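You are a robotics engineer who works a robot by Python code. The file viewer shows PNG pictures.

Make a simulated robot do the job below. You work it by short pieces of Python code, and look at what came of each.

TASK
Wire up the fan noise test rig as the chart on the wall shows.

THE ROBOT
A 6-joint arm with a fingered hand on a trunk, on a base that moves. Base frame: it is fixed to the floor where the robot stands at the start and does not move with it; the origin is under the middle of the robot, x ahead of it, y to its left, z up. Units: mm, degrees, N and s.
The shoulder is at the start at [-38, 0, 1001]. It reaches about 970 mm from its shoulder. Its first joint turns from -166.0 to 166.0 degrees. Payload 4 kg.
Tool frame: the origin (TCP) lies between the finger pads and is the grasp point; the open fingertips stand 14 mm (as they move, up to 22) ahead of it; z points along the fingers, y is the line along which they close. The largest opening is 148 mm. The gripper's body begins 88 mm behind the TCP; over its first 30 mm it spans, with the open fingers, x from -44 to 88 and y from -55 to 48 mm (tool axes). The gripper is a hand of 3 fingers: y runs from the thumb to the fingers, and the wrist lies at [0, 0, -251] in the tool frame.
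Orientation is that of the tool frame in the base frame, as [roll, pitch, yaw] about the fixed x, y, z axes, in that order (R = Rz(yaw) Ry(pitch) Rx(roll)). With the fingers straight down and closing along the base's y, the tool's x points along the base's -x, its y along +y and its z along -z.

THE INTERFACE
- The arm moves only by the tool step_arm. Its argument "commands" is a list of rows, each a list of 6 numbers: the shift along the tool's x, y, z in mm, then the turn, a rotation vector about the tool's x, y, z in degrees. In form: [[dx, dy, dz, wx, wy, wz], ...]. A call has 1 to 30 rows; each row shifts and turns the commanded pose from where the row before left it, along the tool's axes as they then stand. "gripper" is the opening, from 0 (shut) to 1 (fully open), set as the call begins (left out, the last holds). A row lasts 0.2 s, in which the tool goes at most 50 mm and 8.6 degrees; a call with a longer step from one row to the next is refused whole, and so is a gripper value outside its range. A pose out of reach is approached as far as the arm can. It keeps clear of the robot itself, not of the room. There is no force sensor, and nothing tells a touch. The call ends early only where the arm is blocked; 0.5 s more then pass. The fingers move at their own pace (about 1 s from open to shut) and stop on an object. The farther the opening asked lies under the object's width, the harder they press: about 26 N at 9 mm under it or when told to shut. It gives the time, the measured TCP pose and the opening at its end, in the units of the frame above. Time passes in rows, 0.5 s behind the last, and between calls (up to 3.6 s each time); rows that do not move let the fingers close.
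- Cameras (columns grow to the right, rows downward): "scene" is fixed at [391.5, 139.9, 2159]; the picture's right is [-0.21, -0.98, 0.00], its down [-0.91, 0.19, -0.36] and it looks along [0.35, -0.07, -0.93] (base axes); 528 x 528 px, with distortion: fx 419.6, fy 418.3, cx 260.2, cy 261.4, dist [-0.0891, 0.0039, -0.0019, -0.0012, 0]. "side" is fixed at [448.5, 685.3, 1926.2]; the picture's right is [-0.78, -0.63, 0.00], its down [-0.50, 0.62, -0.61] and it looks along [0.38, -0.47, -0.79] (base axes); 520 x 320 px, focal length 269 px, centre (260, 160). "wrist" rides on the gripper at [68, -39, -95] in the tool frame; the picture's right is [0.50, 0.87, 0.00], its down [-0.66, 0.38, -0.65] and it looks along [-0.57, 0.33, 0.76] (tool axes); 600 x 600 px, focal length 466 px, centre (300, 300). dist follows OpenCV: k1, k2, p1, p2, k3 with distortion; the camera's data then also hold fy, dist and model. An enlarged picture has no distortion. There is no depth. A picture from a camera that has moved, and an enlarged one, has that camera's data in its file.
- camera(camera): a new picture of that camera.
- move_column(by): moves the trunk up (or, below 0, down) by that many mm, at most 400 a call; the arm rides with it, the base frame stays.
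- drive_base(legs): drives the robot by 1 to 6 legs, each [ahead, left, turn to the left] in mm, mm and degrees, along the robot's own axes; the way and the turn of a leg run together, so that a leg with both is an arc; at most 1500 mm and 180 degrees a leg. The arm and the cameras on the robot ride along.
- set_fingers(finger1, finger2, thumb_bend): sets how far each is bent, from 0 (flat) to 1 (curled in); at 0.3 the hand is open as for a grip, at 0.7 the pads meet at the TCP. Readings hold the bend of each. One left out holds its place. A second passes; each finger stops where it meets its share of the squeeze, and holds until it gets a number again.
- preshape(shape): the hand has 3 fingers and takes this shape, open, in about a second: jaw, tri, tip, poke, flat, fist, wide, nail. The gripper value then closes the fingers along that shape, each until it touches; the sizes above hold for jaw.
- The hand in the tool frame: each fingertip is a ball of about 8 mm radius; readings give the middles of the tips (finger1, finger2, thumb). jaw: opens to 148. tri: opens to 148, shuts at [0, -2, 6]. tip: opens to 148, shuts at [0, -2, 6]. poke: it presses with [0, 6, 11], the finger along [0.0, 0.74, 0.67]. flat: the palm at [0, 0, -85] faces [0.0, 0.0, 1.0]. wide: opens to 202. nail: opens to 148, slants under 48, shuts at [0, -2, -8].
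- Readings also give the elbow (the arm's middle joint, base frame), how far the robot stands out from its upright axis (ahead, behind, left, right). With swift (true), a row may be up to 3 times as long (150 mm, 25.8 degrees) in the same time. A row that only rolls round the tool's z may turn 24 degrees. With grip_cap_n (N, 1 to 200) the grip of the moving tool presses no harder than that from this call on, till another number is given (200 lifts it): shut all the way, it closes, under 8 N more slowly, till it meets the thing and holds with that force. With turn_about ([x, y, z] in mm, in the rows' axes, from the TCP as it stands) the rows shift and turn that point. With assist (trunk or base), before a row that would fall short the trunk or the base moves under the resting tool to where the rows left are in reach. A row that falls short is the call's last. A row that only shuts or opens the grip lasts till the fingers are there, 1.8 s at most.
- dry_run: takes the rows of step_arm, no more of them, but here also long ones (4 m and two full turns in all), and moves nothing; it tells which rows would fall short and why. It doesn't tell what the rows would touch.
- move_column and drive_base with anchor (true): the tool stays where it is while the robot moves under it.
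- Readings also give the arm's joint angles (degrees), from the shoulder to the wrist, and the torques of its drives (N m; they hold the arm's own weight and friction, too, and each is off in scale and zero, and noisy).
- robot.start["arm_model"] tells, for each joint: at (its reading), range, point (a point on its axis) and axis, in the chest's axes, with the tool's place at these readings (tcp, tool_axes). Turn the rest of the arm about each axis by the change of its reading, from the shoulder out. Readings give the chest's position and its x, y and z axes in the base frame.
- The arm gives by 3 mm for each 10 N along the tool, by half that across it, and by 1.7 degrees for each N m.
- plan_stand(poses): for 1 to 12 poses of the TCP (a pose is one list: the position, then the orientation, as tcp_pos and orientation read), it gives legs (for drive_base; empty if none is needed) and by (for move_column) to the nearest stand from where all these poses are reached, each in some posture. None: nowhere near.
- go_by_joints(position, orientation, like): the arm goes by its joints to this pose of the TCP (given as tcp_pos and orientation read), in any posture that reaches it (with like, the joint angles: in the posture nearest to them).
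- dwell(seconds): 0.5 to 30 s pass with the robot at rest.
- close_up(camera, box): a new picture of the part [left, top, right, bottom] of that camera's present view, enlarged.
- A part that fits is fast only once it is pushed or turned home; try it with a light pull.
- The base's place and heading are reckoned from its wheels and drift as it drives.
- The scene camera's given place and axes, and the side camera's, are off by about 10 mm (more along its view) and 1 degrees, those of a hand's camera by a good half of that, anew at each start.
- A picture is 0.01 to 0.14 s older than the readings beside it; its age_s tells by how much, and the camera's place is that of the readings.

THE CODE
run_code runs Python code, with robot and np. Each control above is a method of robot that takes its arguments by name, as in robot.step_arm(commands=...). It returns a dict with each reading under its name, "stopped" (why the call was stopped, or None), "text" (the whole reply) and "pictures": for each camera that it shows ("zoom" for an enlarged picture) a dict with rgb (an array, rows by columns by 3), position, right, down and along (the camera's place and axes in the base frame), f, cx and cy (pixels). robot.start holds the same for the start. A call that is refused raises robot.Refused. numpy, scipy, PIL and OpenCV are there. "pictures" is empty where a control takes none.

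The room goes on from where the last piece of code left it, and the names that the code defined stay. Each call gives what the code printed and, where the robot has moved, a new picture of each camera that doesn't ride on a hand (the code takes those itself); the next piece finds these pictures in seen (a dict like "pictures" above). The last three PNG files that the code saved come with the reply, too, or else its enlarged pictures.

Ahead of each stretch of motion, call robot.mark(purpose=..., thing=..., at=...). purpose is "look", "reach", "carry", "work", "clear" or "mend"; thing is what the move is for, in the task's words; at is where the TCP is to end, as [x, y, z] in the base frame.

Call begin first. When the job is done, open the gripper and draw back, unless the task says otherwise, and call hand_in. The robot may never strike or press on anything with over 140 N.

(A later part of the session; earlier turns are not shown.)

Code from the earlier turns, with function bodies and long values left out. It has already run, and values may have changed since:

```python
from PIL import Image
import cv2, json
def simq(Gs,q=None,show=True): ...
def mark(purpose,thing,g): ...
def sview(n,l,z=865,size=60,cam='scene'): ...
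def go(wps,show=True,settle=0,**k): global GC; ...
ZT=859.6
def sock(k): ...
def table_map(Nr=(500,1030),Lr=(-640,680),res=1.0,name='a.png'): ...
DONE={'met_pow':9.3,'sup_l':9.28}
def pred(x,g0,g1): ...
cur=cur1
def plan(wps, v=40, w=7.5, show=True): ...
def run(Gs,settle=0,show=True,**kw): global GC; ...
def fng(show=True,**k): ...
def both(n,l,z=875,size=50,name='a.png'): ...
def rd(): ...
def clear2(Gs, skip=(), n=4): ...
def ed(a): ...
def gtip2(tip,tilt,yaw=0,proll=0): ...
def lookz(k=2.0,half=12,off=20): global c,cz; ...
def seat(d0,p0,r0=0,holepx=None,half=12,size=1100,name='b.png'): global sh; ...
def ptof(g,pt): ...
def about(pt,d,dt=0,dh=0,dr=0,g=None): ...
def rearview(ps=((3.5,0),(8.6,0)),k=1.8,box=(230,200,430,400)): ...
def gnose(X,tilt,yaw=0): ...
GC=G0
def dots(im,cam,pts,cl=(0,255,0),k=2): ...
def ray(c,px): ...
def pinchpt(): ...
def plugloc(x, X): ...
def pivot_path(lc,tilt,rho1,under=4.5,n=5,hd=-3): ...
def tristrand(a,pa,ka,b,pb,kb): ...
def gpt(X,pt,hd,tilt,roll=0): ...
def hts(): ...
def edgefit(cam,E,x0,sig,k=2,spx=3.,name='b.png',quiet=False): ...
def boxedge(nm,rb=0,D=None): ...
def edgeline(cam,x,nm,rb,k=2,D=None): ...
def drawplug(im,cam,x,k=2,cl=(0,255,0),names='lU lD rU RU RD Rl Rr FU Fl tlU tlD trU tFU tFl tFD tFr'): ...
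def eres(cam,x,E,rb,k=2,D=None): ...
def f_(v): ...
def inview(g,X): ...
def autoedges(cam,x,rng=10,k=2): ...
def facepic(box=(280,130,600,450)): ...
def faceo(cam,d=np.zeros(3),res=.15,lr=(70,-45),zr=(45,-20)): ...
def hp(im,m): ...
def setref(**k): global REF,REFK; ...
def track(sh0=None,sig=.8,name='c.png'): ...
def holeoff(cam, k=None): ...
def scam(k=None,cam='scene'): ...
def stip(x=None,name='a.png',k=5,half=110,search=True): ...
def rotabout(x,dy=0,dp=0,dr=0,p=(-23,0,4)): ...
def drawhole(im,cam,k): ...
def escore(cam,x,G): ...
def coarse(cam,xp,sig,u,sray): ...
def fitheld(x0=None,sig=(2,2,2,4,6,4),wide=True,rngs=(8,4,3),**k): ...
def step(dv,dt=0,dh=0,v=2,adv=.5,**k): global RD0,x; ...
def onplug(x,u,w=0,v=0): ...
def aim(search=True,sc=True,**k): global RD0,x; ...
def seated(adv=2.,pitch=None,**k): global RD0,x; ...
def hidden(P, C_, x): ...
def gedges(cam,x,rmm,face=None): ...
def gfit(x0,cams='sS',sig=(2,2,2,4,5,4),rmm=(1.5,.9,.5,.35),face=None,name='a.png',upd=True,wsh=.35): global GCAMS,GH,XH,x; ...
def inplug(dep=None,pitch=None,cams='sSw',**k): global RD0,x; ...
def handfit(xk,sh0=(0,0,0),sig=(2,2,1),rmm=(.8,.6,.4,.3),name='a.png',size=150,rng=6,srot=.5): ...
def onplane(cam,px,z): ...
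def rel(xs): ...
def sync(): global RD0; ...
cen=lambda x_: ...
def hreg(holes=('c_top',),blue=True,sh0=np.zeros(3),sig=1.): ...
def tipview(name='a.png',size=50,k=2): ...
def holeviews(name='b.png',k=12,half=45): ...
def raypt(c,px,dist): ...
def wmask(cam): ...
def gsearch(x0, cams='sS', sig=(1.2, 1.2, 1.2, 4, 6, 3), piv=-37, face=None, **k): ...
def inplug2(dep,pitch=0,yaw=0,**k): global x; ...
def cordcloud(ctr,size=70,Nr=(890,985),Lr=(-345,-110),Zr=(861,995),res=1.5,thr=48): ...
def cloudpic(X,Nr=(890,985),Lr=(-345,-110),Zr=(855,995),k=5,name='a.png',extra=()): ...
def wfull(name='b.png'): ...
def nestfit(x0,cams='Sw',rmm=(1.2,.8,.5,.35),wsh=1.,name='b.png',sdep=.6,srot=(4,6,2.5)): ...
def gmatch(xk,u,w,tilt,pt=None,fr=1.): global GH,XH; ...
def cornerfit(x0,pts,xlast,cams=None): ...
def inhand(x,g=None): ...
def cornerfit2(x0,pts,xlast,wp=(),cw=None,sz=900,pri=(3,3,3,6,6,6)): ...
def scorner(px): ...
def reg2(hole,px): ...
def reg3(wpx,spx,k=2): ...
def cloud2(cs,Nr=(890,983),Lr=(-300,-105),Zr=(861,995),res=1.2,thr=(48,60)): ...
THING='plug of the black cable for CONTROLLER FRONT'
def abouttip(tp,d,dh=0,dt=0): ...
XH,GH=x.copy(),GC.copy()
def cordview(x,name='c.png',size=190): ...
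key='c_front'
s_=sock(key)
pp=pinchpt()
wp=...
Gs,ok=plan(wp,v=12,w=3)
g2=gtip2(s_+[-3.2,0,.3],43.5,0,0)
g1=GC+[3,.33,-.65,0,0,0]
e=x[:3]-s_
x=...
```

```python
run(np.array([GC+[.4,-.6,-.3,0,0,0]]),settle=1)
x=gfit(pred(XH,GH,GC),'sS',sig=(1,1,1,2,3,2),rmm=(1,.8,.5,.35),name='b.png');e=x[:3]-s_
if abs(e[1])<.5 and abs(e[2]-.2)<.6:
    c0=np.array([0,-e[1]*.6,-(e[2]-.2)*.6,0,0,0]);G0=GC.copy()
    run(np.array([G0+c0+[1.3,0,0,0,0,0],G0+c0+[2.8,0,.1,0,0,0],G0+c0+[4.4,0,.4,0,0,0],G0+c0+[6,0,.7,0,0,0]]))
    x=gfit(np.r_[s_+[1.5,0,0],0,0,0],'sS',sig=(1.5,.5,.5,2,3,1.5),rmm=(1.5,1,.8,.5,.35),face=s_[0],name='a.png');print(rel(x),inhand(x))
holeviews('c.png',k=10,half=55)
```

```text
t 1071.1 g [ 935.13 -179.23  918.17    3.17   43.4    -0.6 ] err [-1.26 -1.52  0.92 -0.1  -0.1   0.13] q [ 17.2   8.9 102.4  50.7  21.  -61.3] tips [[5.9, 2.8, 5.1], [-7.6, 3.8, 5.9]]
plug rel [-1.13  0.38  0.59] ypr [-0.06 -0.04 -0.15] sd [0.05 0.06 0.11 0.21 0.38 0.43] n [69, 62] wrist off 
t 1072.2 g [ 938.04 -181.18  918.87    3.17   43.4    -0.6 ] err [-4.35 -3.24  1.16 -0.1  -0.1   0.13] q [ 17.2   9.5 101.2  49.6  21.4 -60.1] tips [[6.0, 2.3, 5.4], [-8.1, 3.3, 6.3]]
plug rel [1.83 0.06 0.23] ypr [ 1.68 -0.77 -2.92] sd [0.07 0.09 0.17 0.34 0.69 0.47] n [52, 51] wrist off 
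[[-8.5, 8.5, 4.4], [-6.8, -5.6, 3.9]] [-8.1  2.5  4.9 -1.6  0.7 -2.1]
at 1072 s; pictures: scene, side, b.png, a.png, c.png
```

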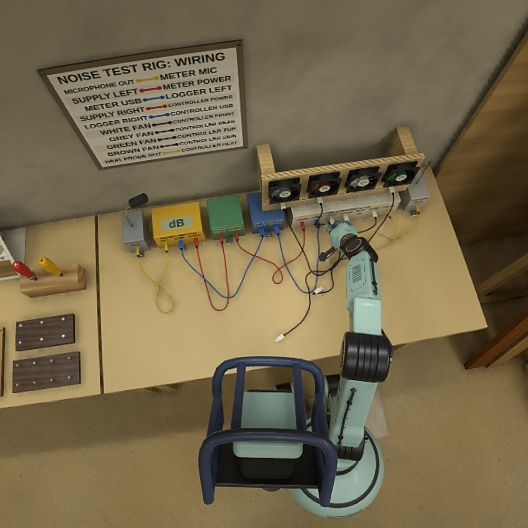

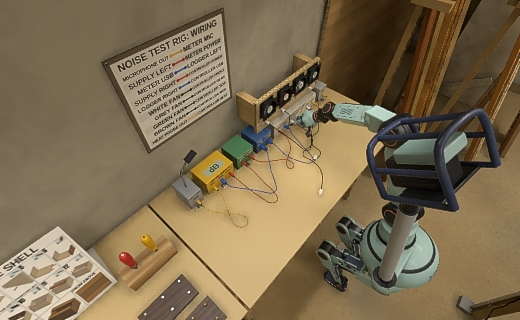

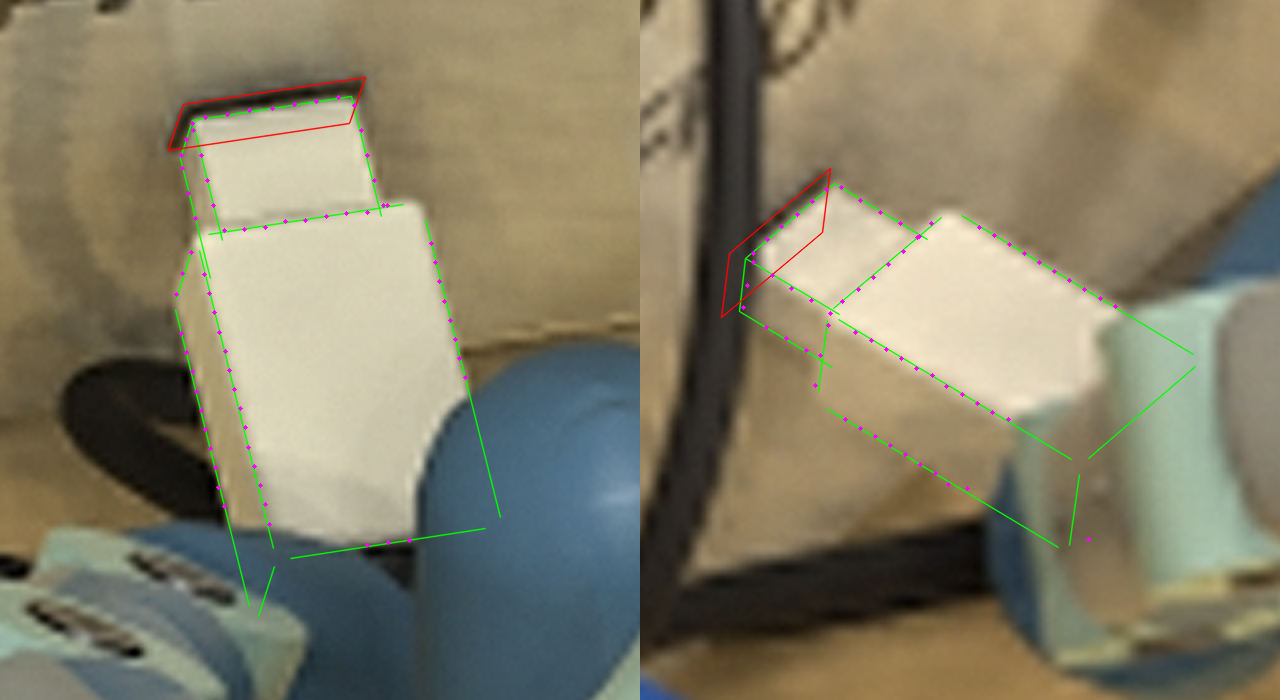

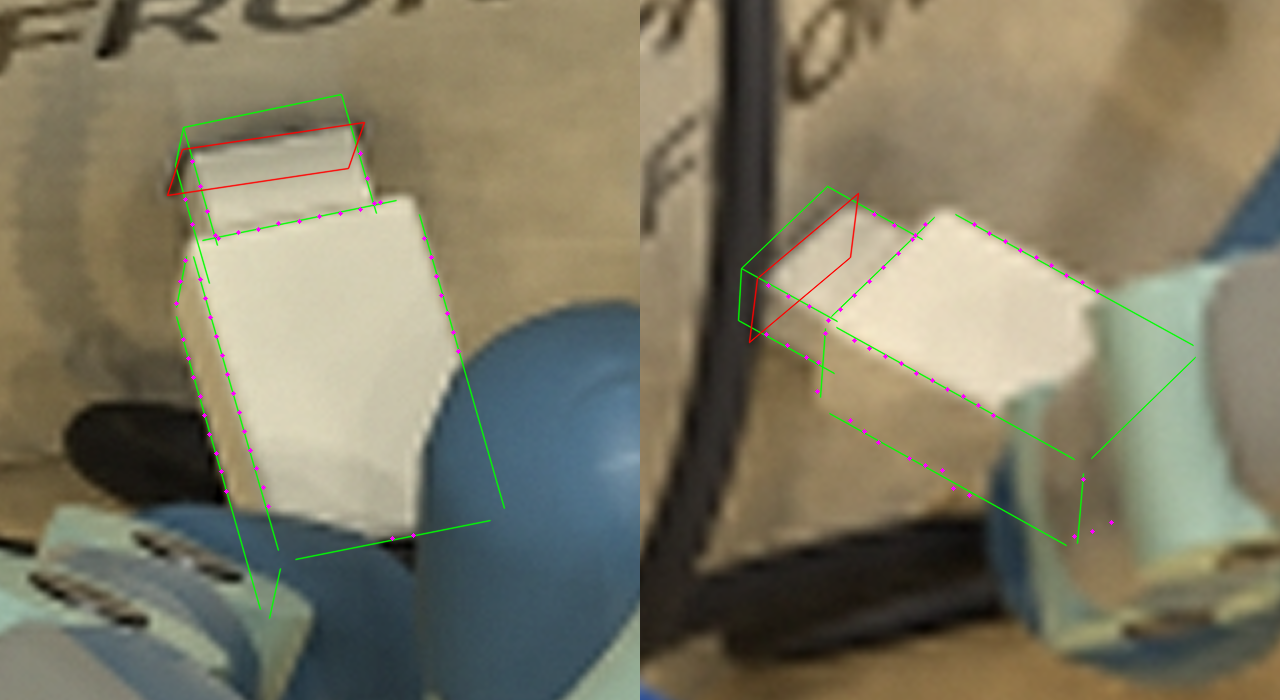

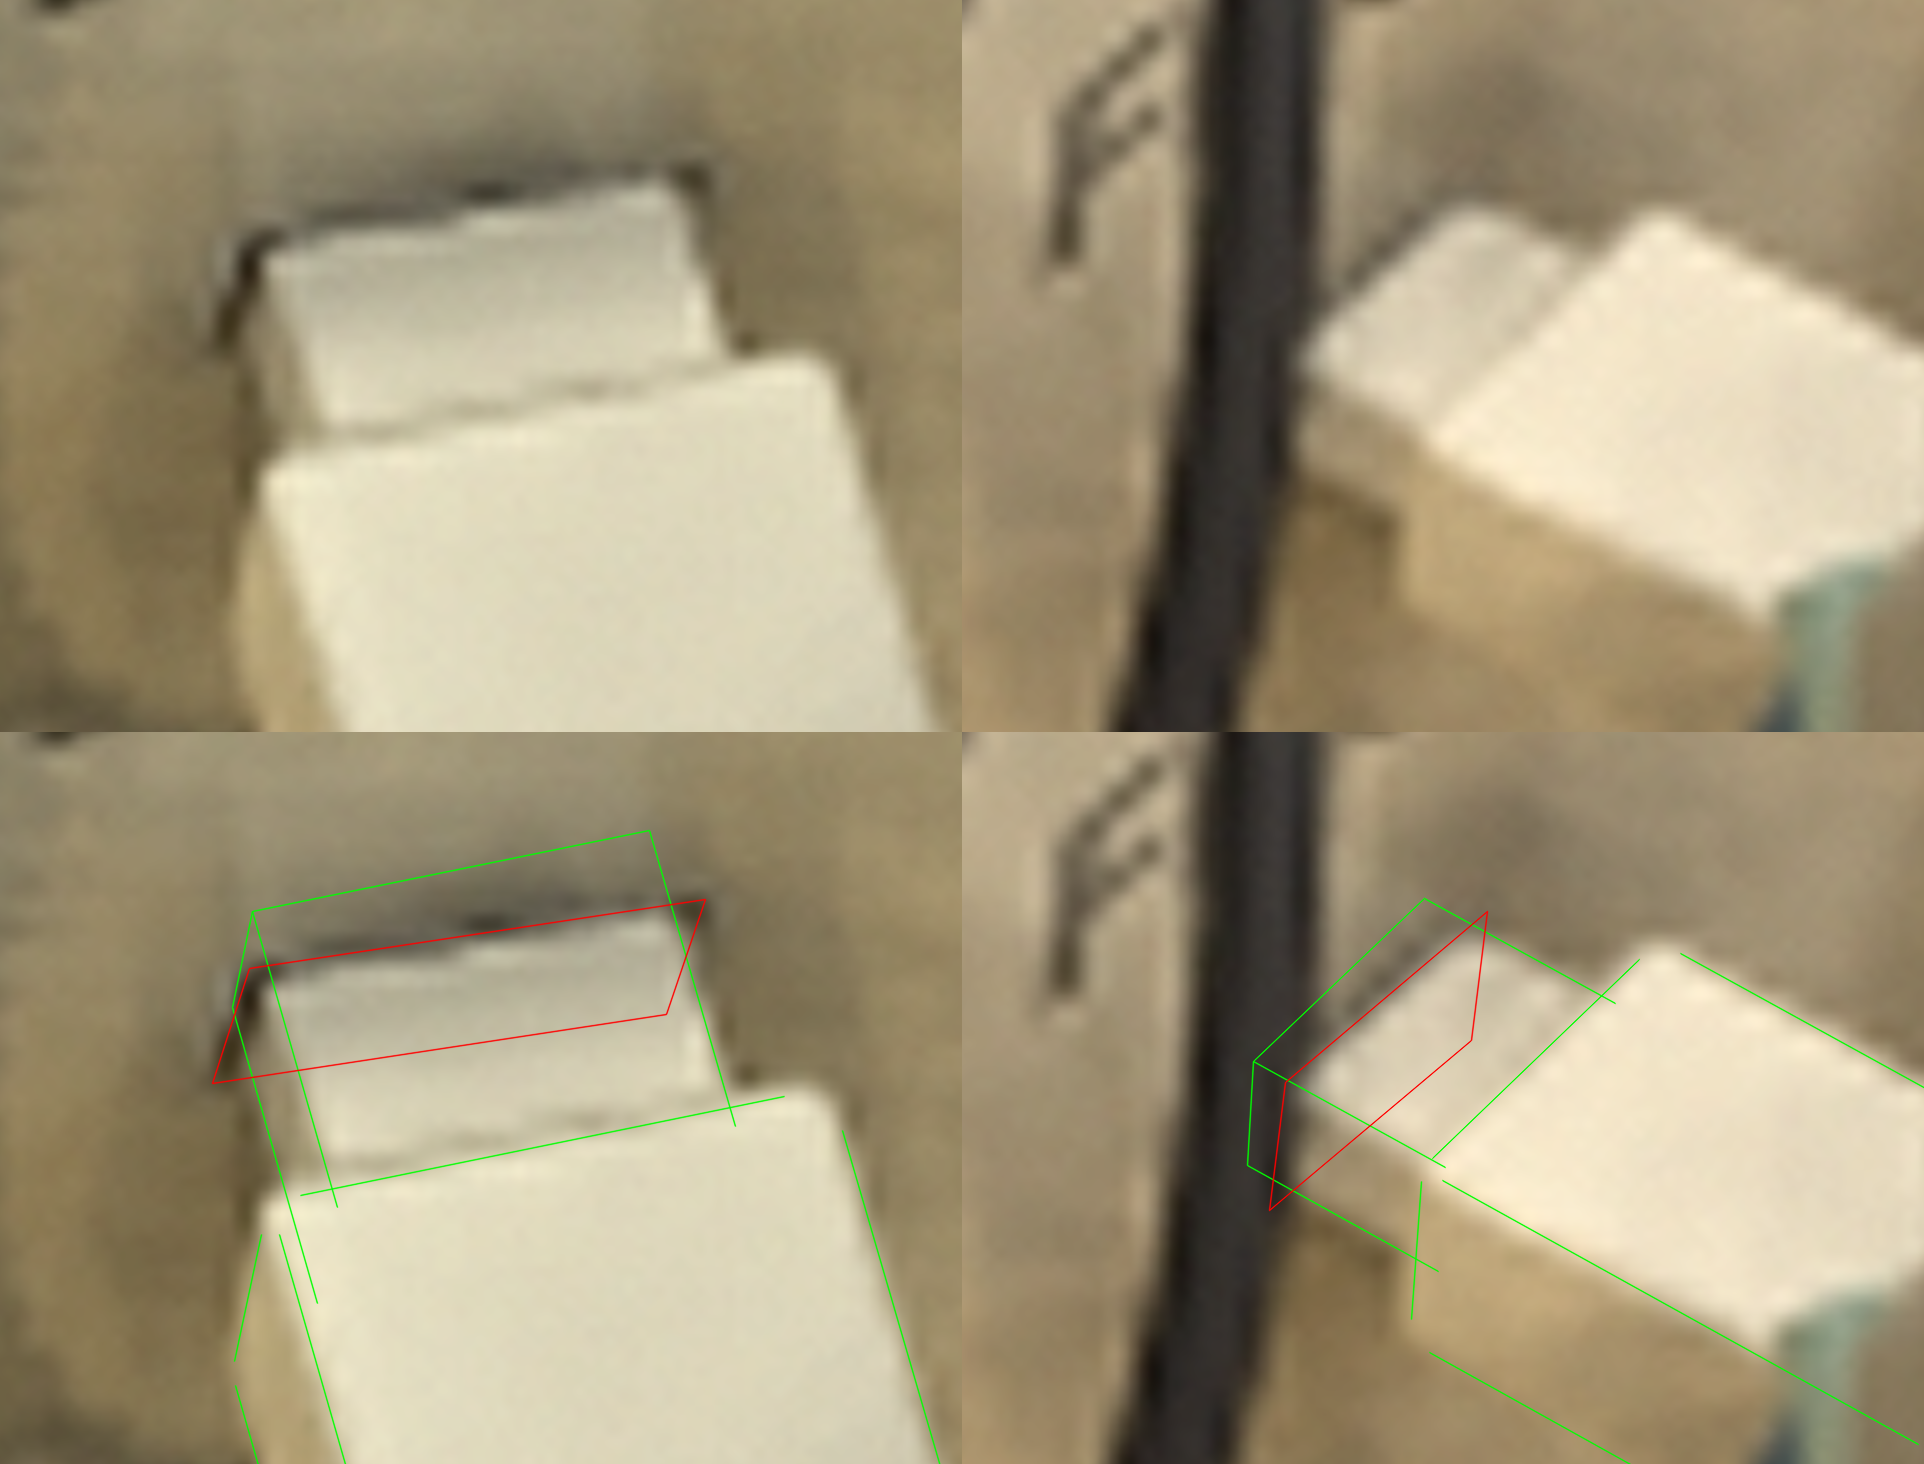

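```python
g1=GC.copy();mark('work',THING,g1+[14,1,2,0,0,0]);run(np.array([g1+np.array([8,.9,1.0,0,0,0])*f for f in (.2,.4,.6,.8,1)]),settle=0)
x=gfit(np.r_[s_+[5.5,0,0],0,0,-2],'sS',sig=(2,.4,.4,2,3,1.5),rmm=(2,1.4,.8,.5,.35),face=s_[0])
print(inhand(x));holeviews(k=10,half=55)
```

```text
t 1073.8 g [ 944.39 -179.74  920.77    3.07   43.3    -0.6 ] err [-6.   -2.7   2.06 -0.2  -0.2   0.13] q [ 16.8  10.3  99.7  47.2  21.6 -57.3] tips [[6.4, -0.9, 3.9], [-8.2, -1.2, 4.1]]
plug rel [ 7.22  0.26 -0.39] ypr [ 0.3  -2.64 -3.33] sd [0.07 0.15 0.26 0.49 0.92 0.52] n [38, 37] wrist off 
[-5.8  2.2  5.4 -2.9 -1.2 -2.5]
at 1074 s; pictures: scene, side, a.png, b.png
```

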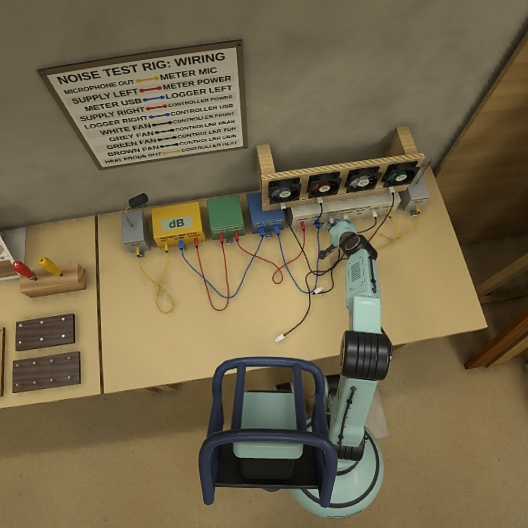

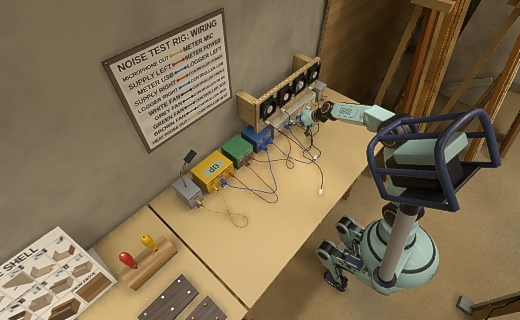

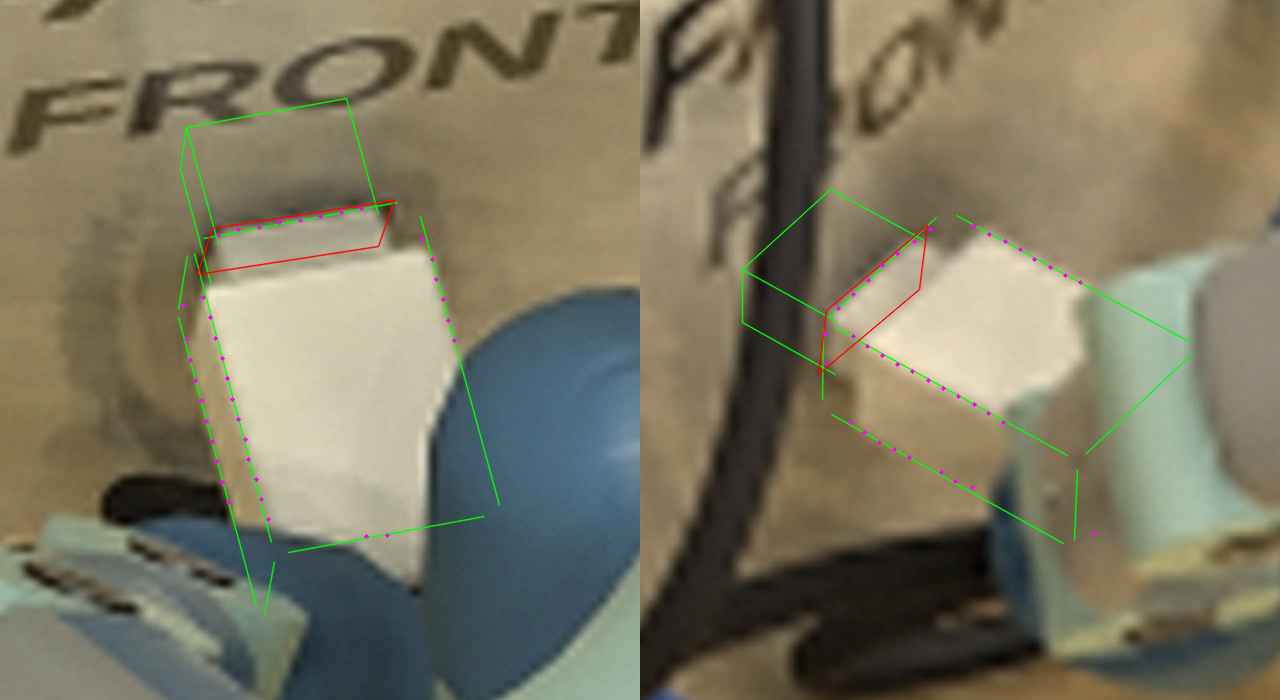

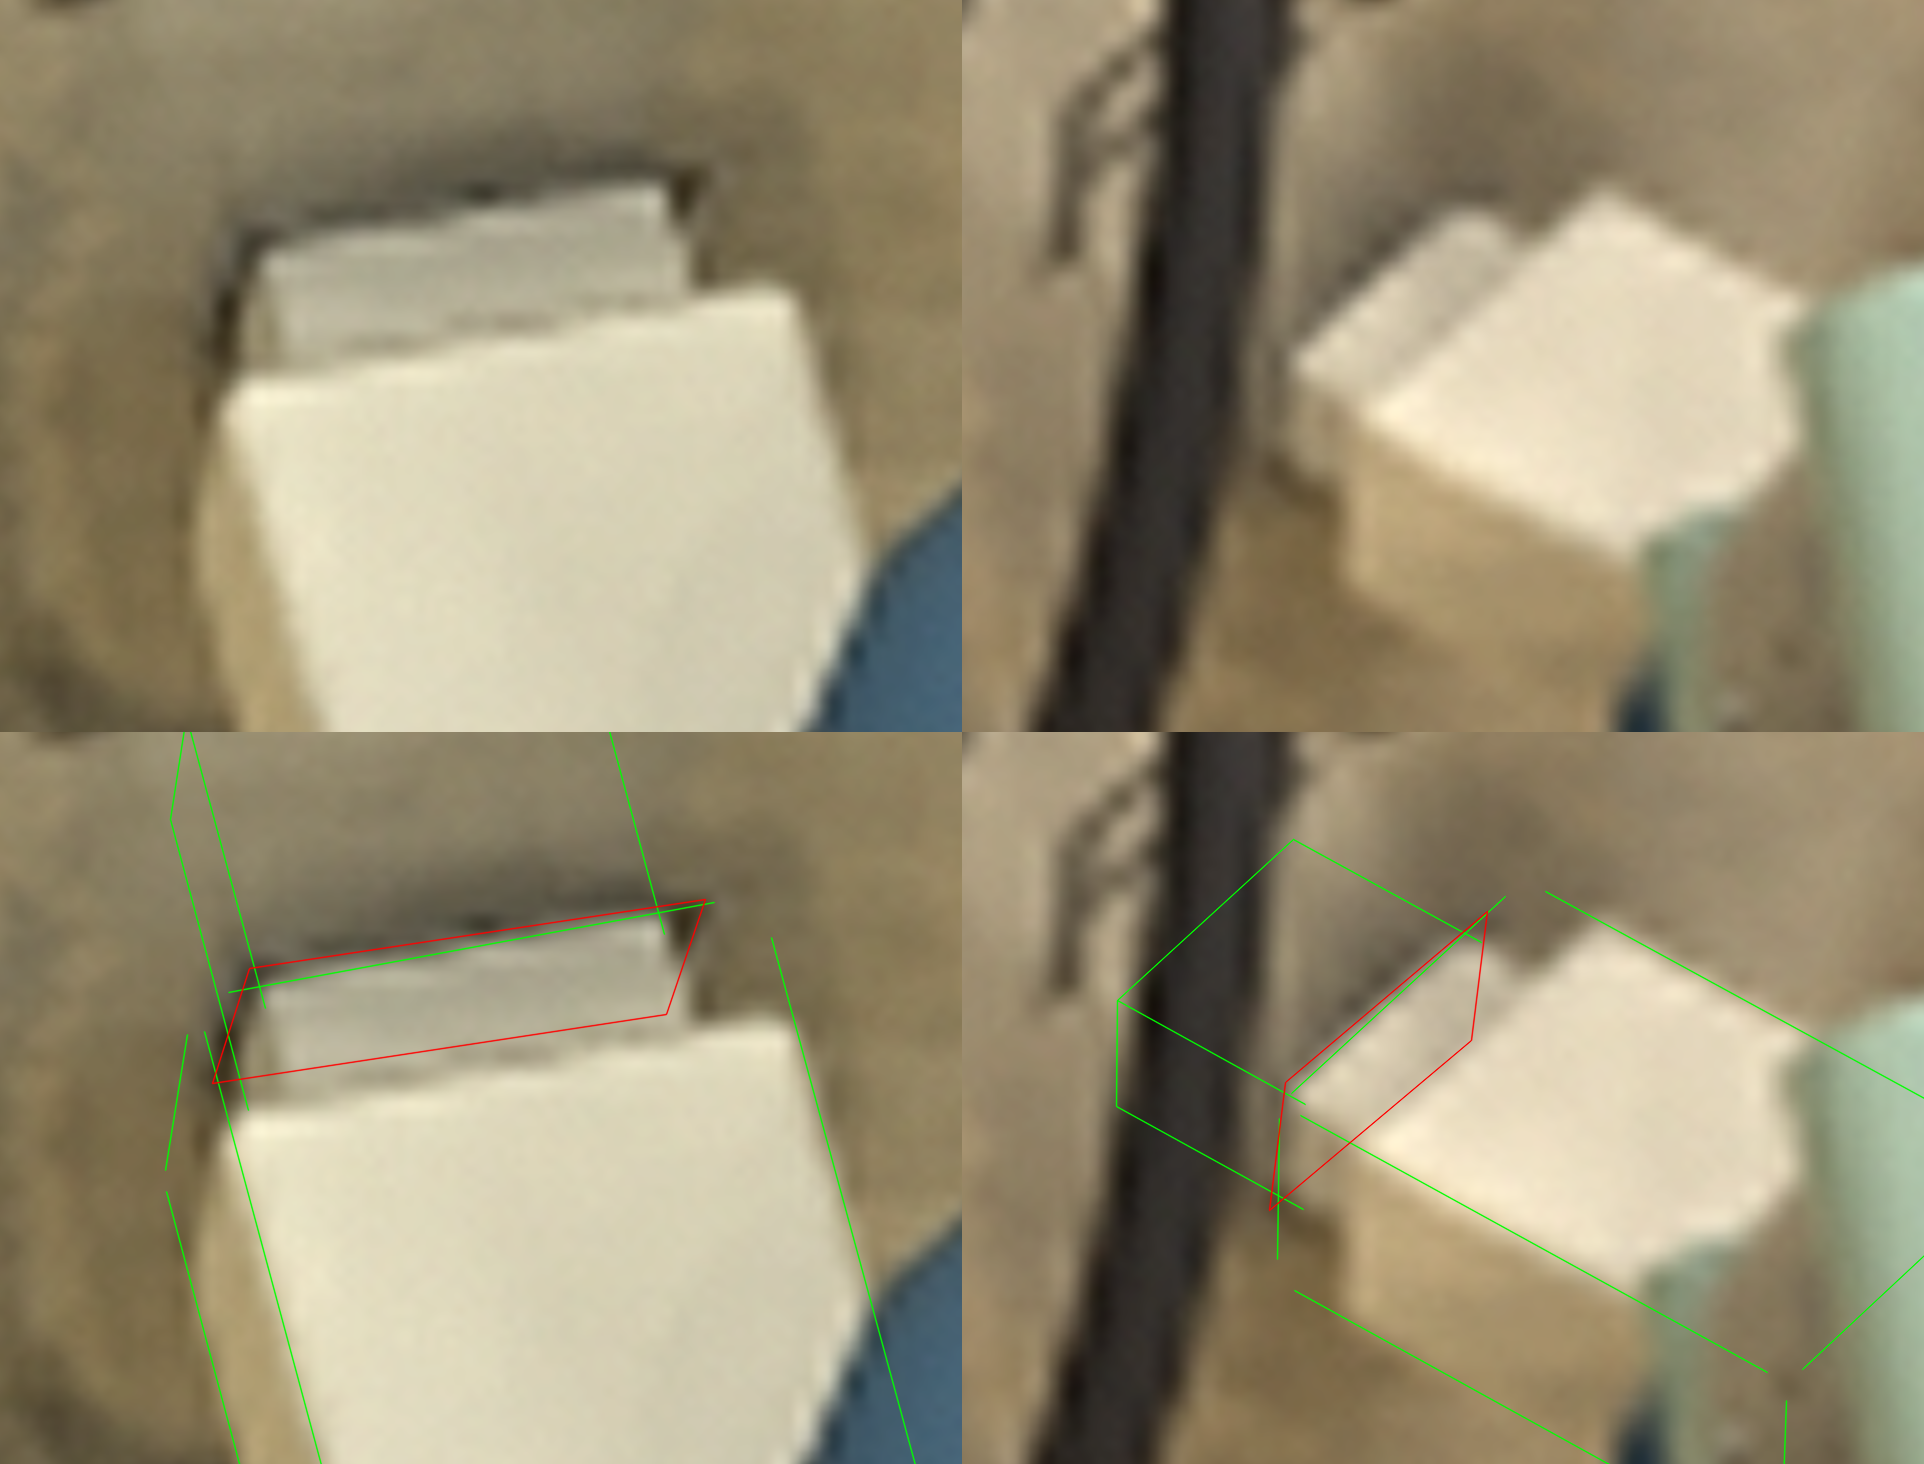

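```python
g1=GC.copy();run(np.array([g1+np.array([8,.2,0,0,0,0])*f for f in (.2,.4,.6,.8,1)]),settle=0)
x=gfit(np.r_[s_+[8,0,0],0,0,-2],'sS',sig=(1.5,.4,.4,2,3,1.5),rmm=(1,.8,.5,.35),face=s_[0])
print(inhand(x),cur['joint torques']);holeviews(k=10,half=55)
```

```text
t 1075.3 g [ 952.21 -179.64  921.27    3.07   43.2    -0.5 ] err [-6.17 -2.8   2.56 -0.2  -0.3   0.23] q [ 16.5  11.2  98.1  45.5  22.  -55.5] tips [[6.1, -2.7, 4.2], [-8.8, -2.8, 2.1]]
plug rel [8.39 0.2  0.56] ypr [ 1.15  3.21 -2.58] sd [0.07 0.14 0.29 0.5  1.04 0.54] n [32, 36] wrist off 
[ 1.8  2.8  7.7 -2.2  4.7 -1.8] [0.89, -15.8, 0.45, -11.31, 1.1, -2.05, 0.01]
at 1075 s; pictures: scene, side, a.png, b.png
```

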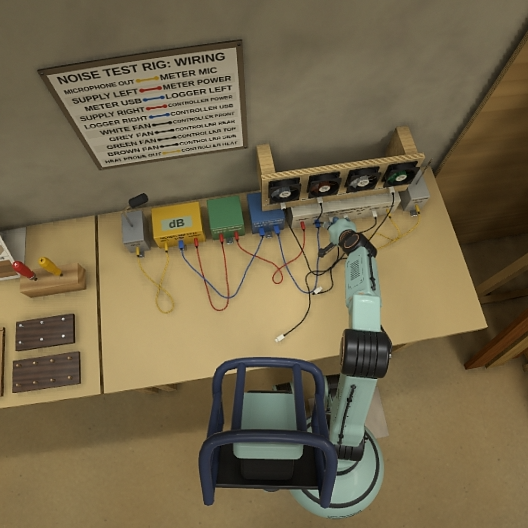

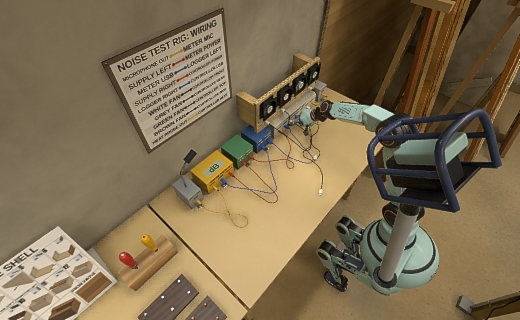

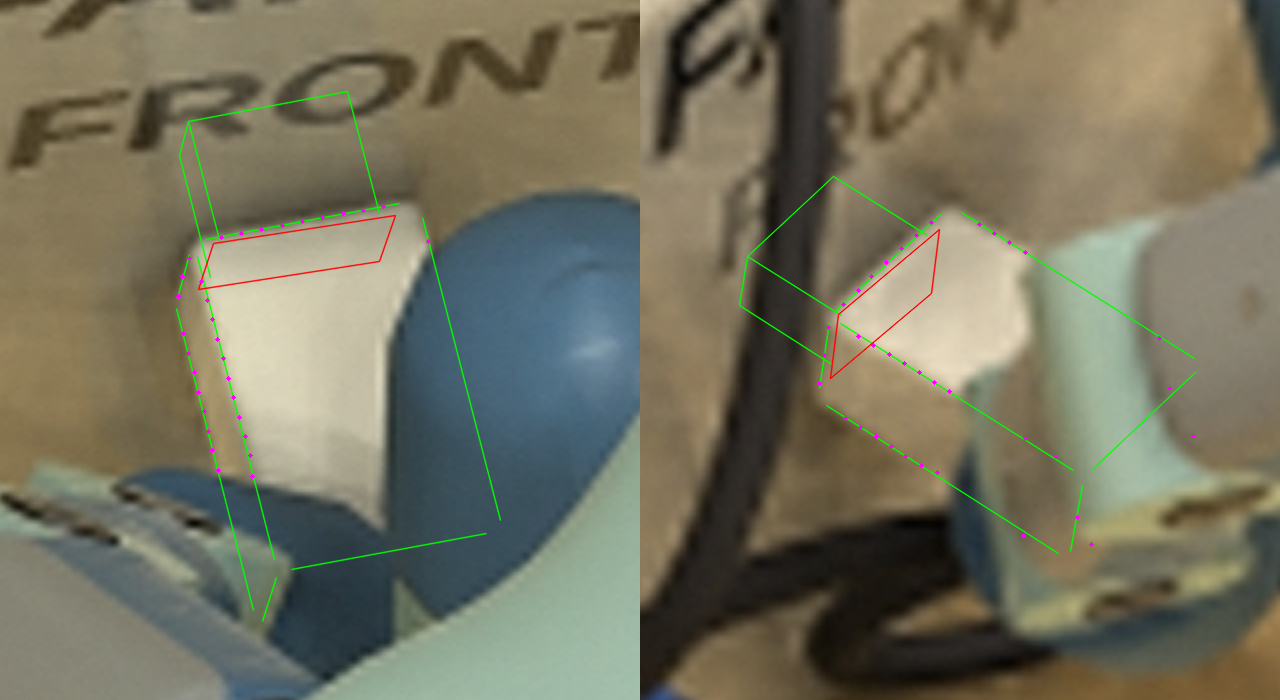

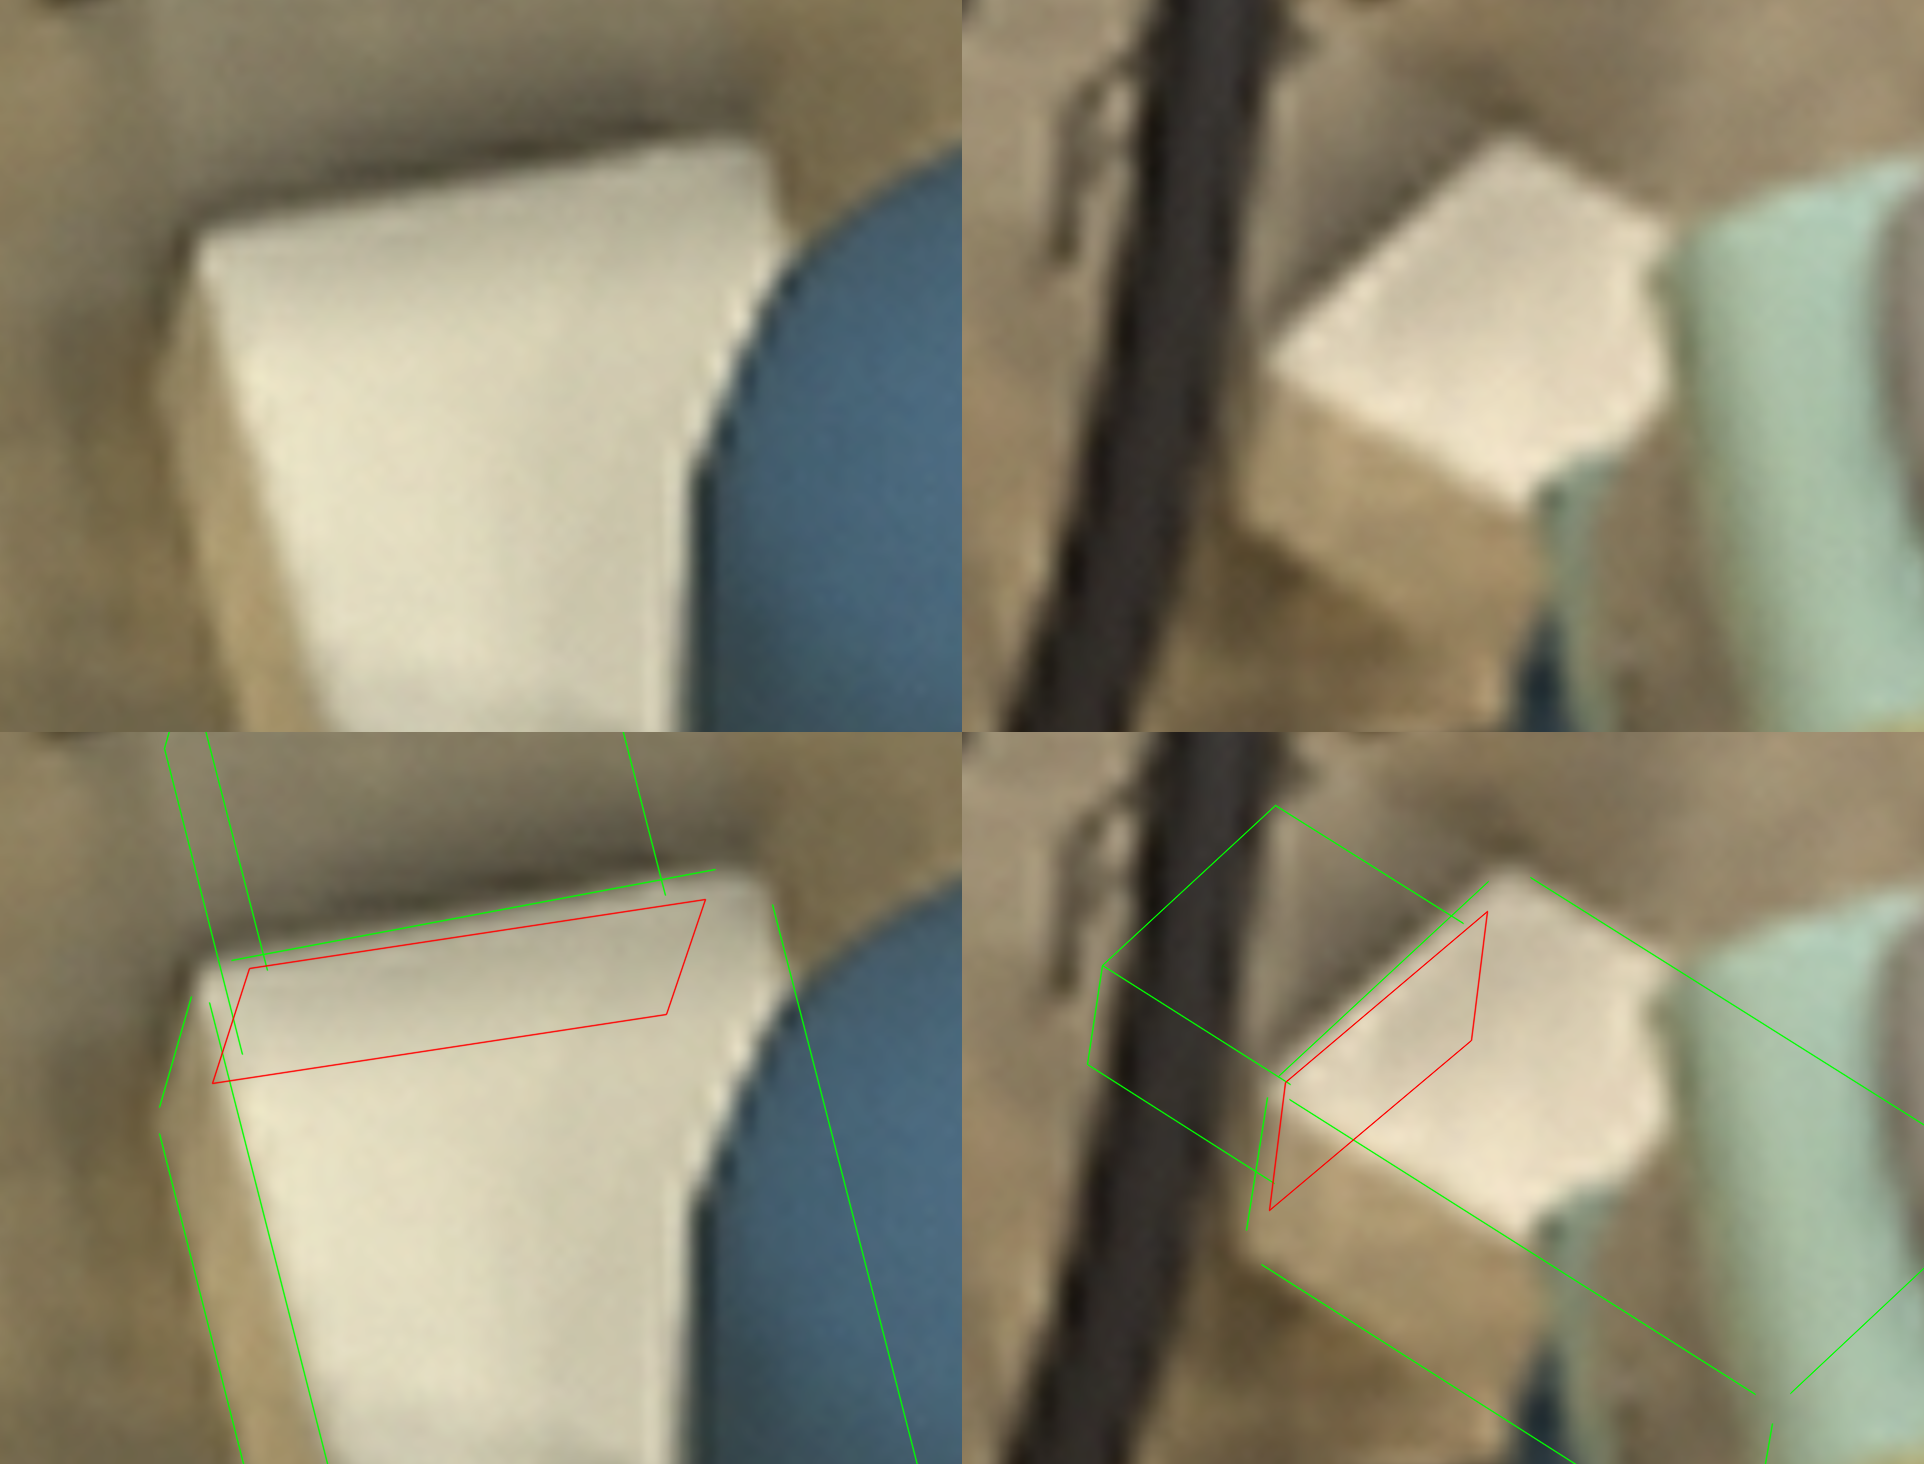

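```python
g1=GC+[-12.5,-.5,-1.8,0,0,0];g3=g1+[-45,-4,68,0,-5,0];mark('clear',THING,g3)
run(np.array([GC+(g1-GC)*f for f in (.5,1)]))
fng(a=.63,b=.63)
go([g1+[-8,-2,22,0,0,0],g3],cmd=True,v=25)
DONE['c_front']='K2'
x=gfit(np.r_[s_+[8.2,0,0],0,0,-1],'S',sig=(1,.4,.4,2,3,1.),rmm=(1,.8,.5,.35),face=s_[0],upd=False,name='c.png')
wfull('b.png')
t=table_map((560,1030),(-420,230),.5,'a.png')
```

```text
t 1076.2 g [ 943.66 -180.38  917.76    3.17   43.6    -0.6 ] err [-2.22 -3.04  0.86 -0.1   0.1   0.13] q [ 16.9  10.3 100.3  49.   21.3 -59.4] tips [[3.8, 3.1, 5.3], [-9.2, 2.0, 5.0]]
t 1077.5 bend [0.64, 0.63, 1.0] [[18.3, 9.9, 6.8], [-18.2, 9.5, 5.9], [0.1, 30.0, -39.7]] w 36.3
t 1079.0 g [ 899.09 -184.05  986.63    3.17   38.4    -0.7 ] err [-1.79 -2.71  1.72 -0.1  -0.1   0.03] q [ 19.3   1.8  98.4  30.4  34.  -41.3] tips [[18.3, 9.9, 6.8], [-18.2, 9.5, 5.9]]
plug rel [8.16 0.37 0.45] ypr [ 1.02  1.99 -1.53] sd [0.18 0.32 0.36 0.66 0.74 0.63] n [63] wrist off
at 1079 s; pictures: scene, side, c.png, b.png, a.png
```

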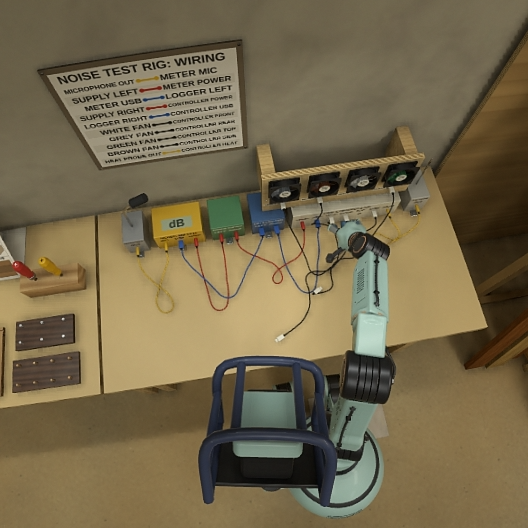

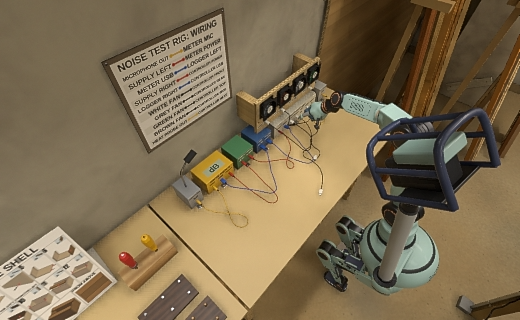

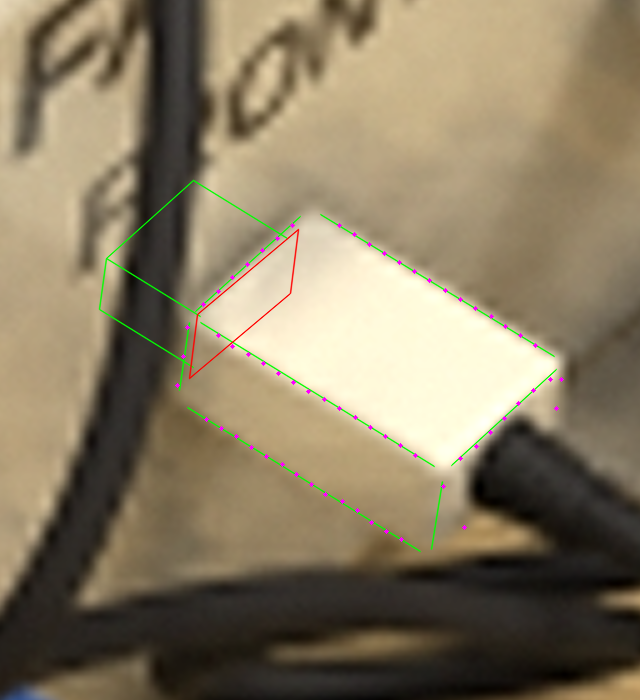

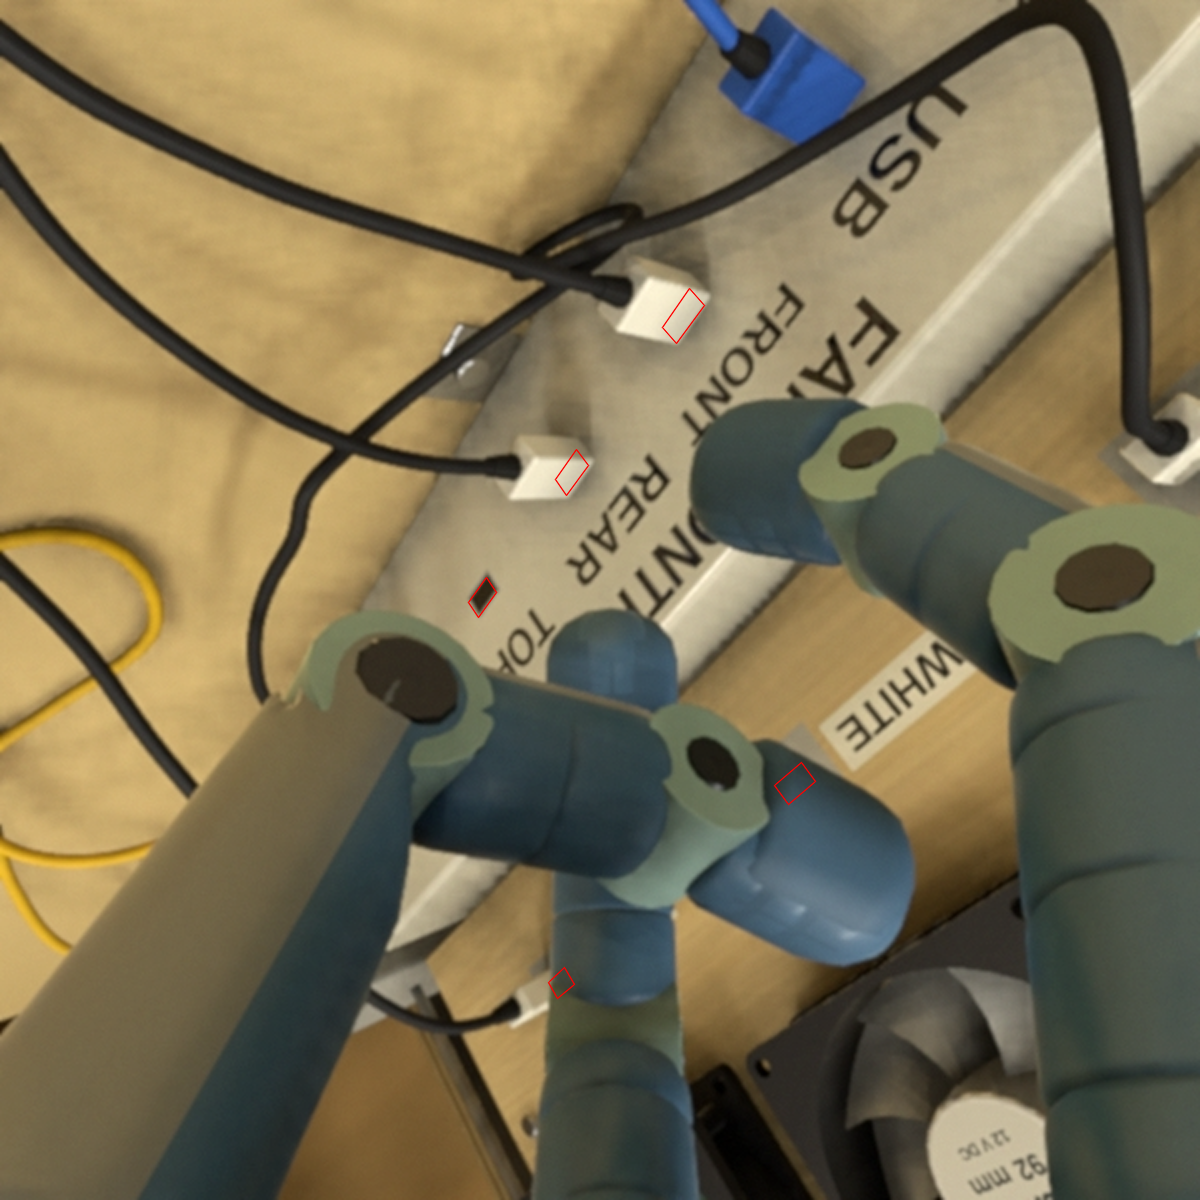

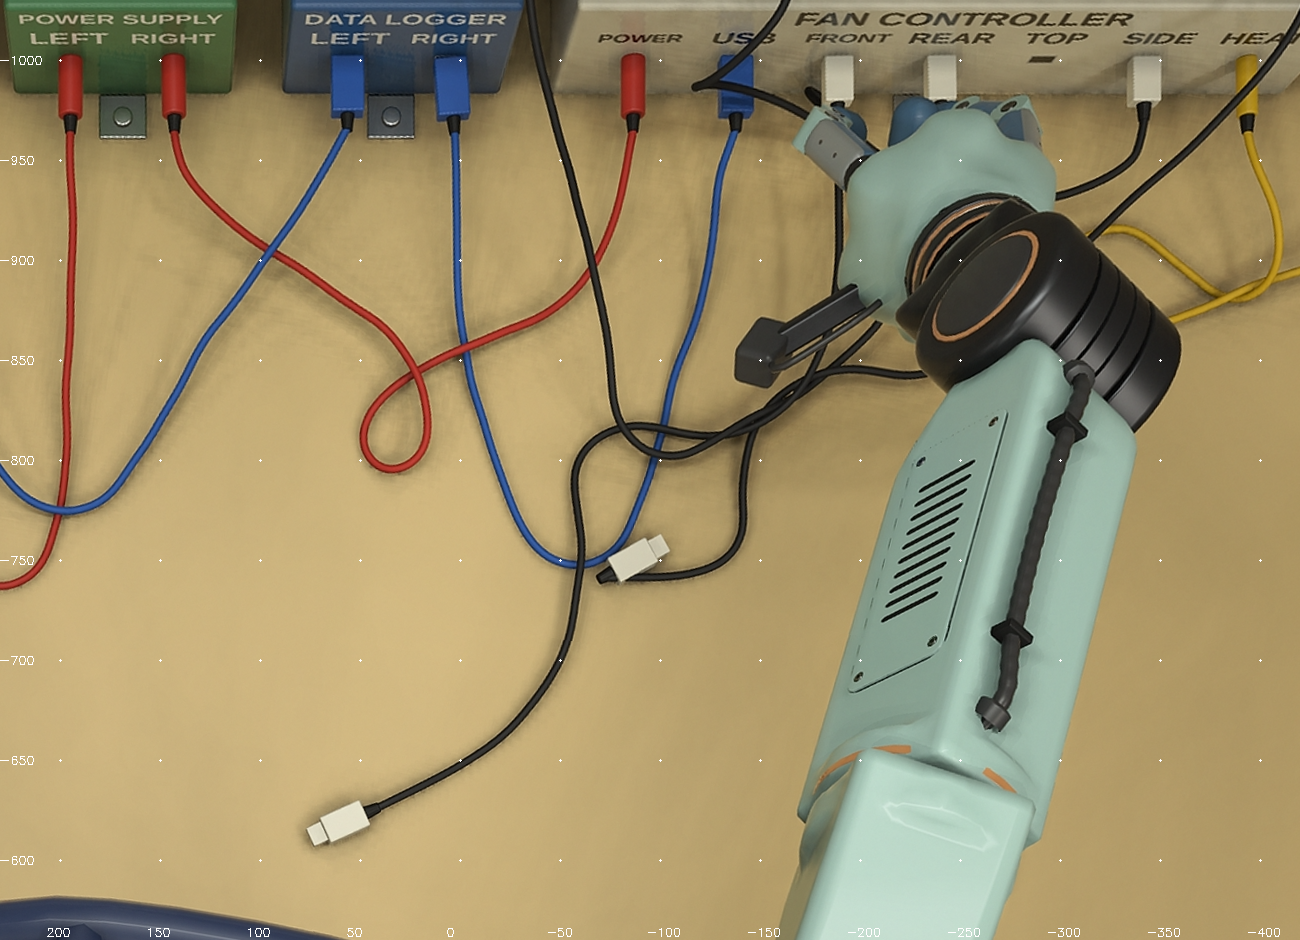

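```python
a=sview(805,-130,870,56);b=sview(800,-130,870,44,'side')
Image.fromarray(cv2.resize(np.clip((a['rgb']/255.)**.6*270,0,255).astype(np.uint8),None,fx=2.4,fy=2.4,interpolation=cv2.INTER_CUBIC)).save('a.png')
Image.fromarray(cv2.resize(np.clip((b['rgb']/255.)**.6*270,0,255).astype(np.uint8),None,fx=3,fy=3,interpolation=cv2.INTER_CUBIC)).save('b.png')
xb=gfit(np.r_[611,74,ZT+4.5,115,0,0],'s',sig=(2,2,.05,4,.1,.1),rmm=(2,1.5,1.2,.9,.5,.35),upd=False,name='c.png');print(xb)
```

```text
plug rel [-372.75  254.71  -35.57] ypr [113.53  -0.04  -0.09] sd [0.05 0.05 0.06 0.16 0.11 0.15] n [58] wrist off 
[611.6   75.29 864.08 113.53  -0.04  -0.09]
at 1079 s; pictures: a.png, b.png, c.png
```

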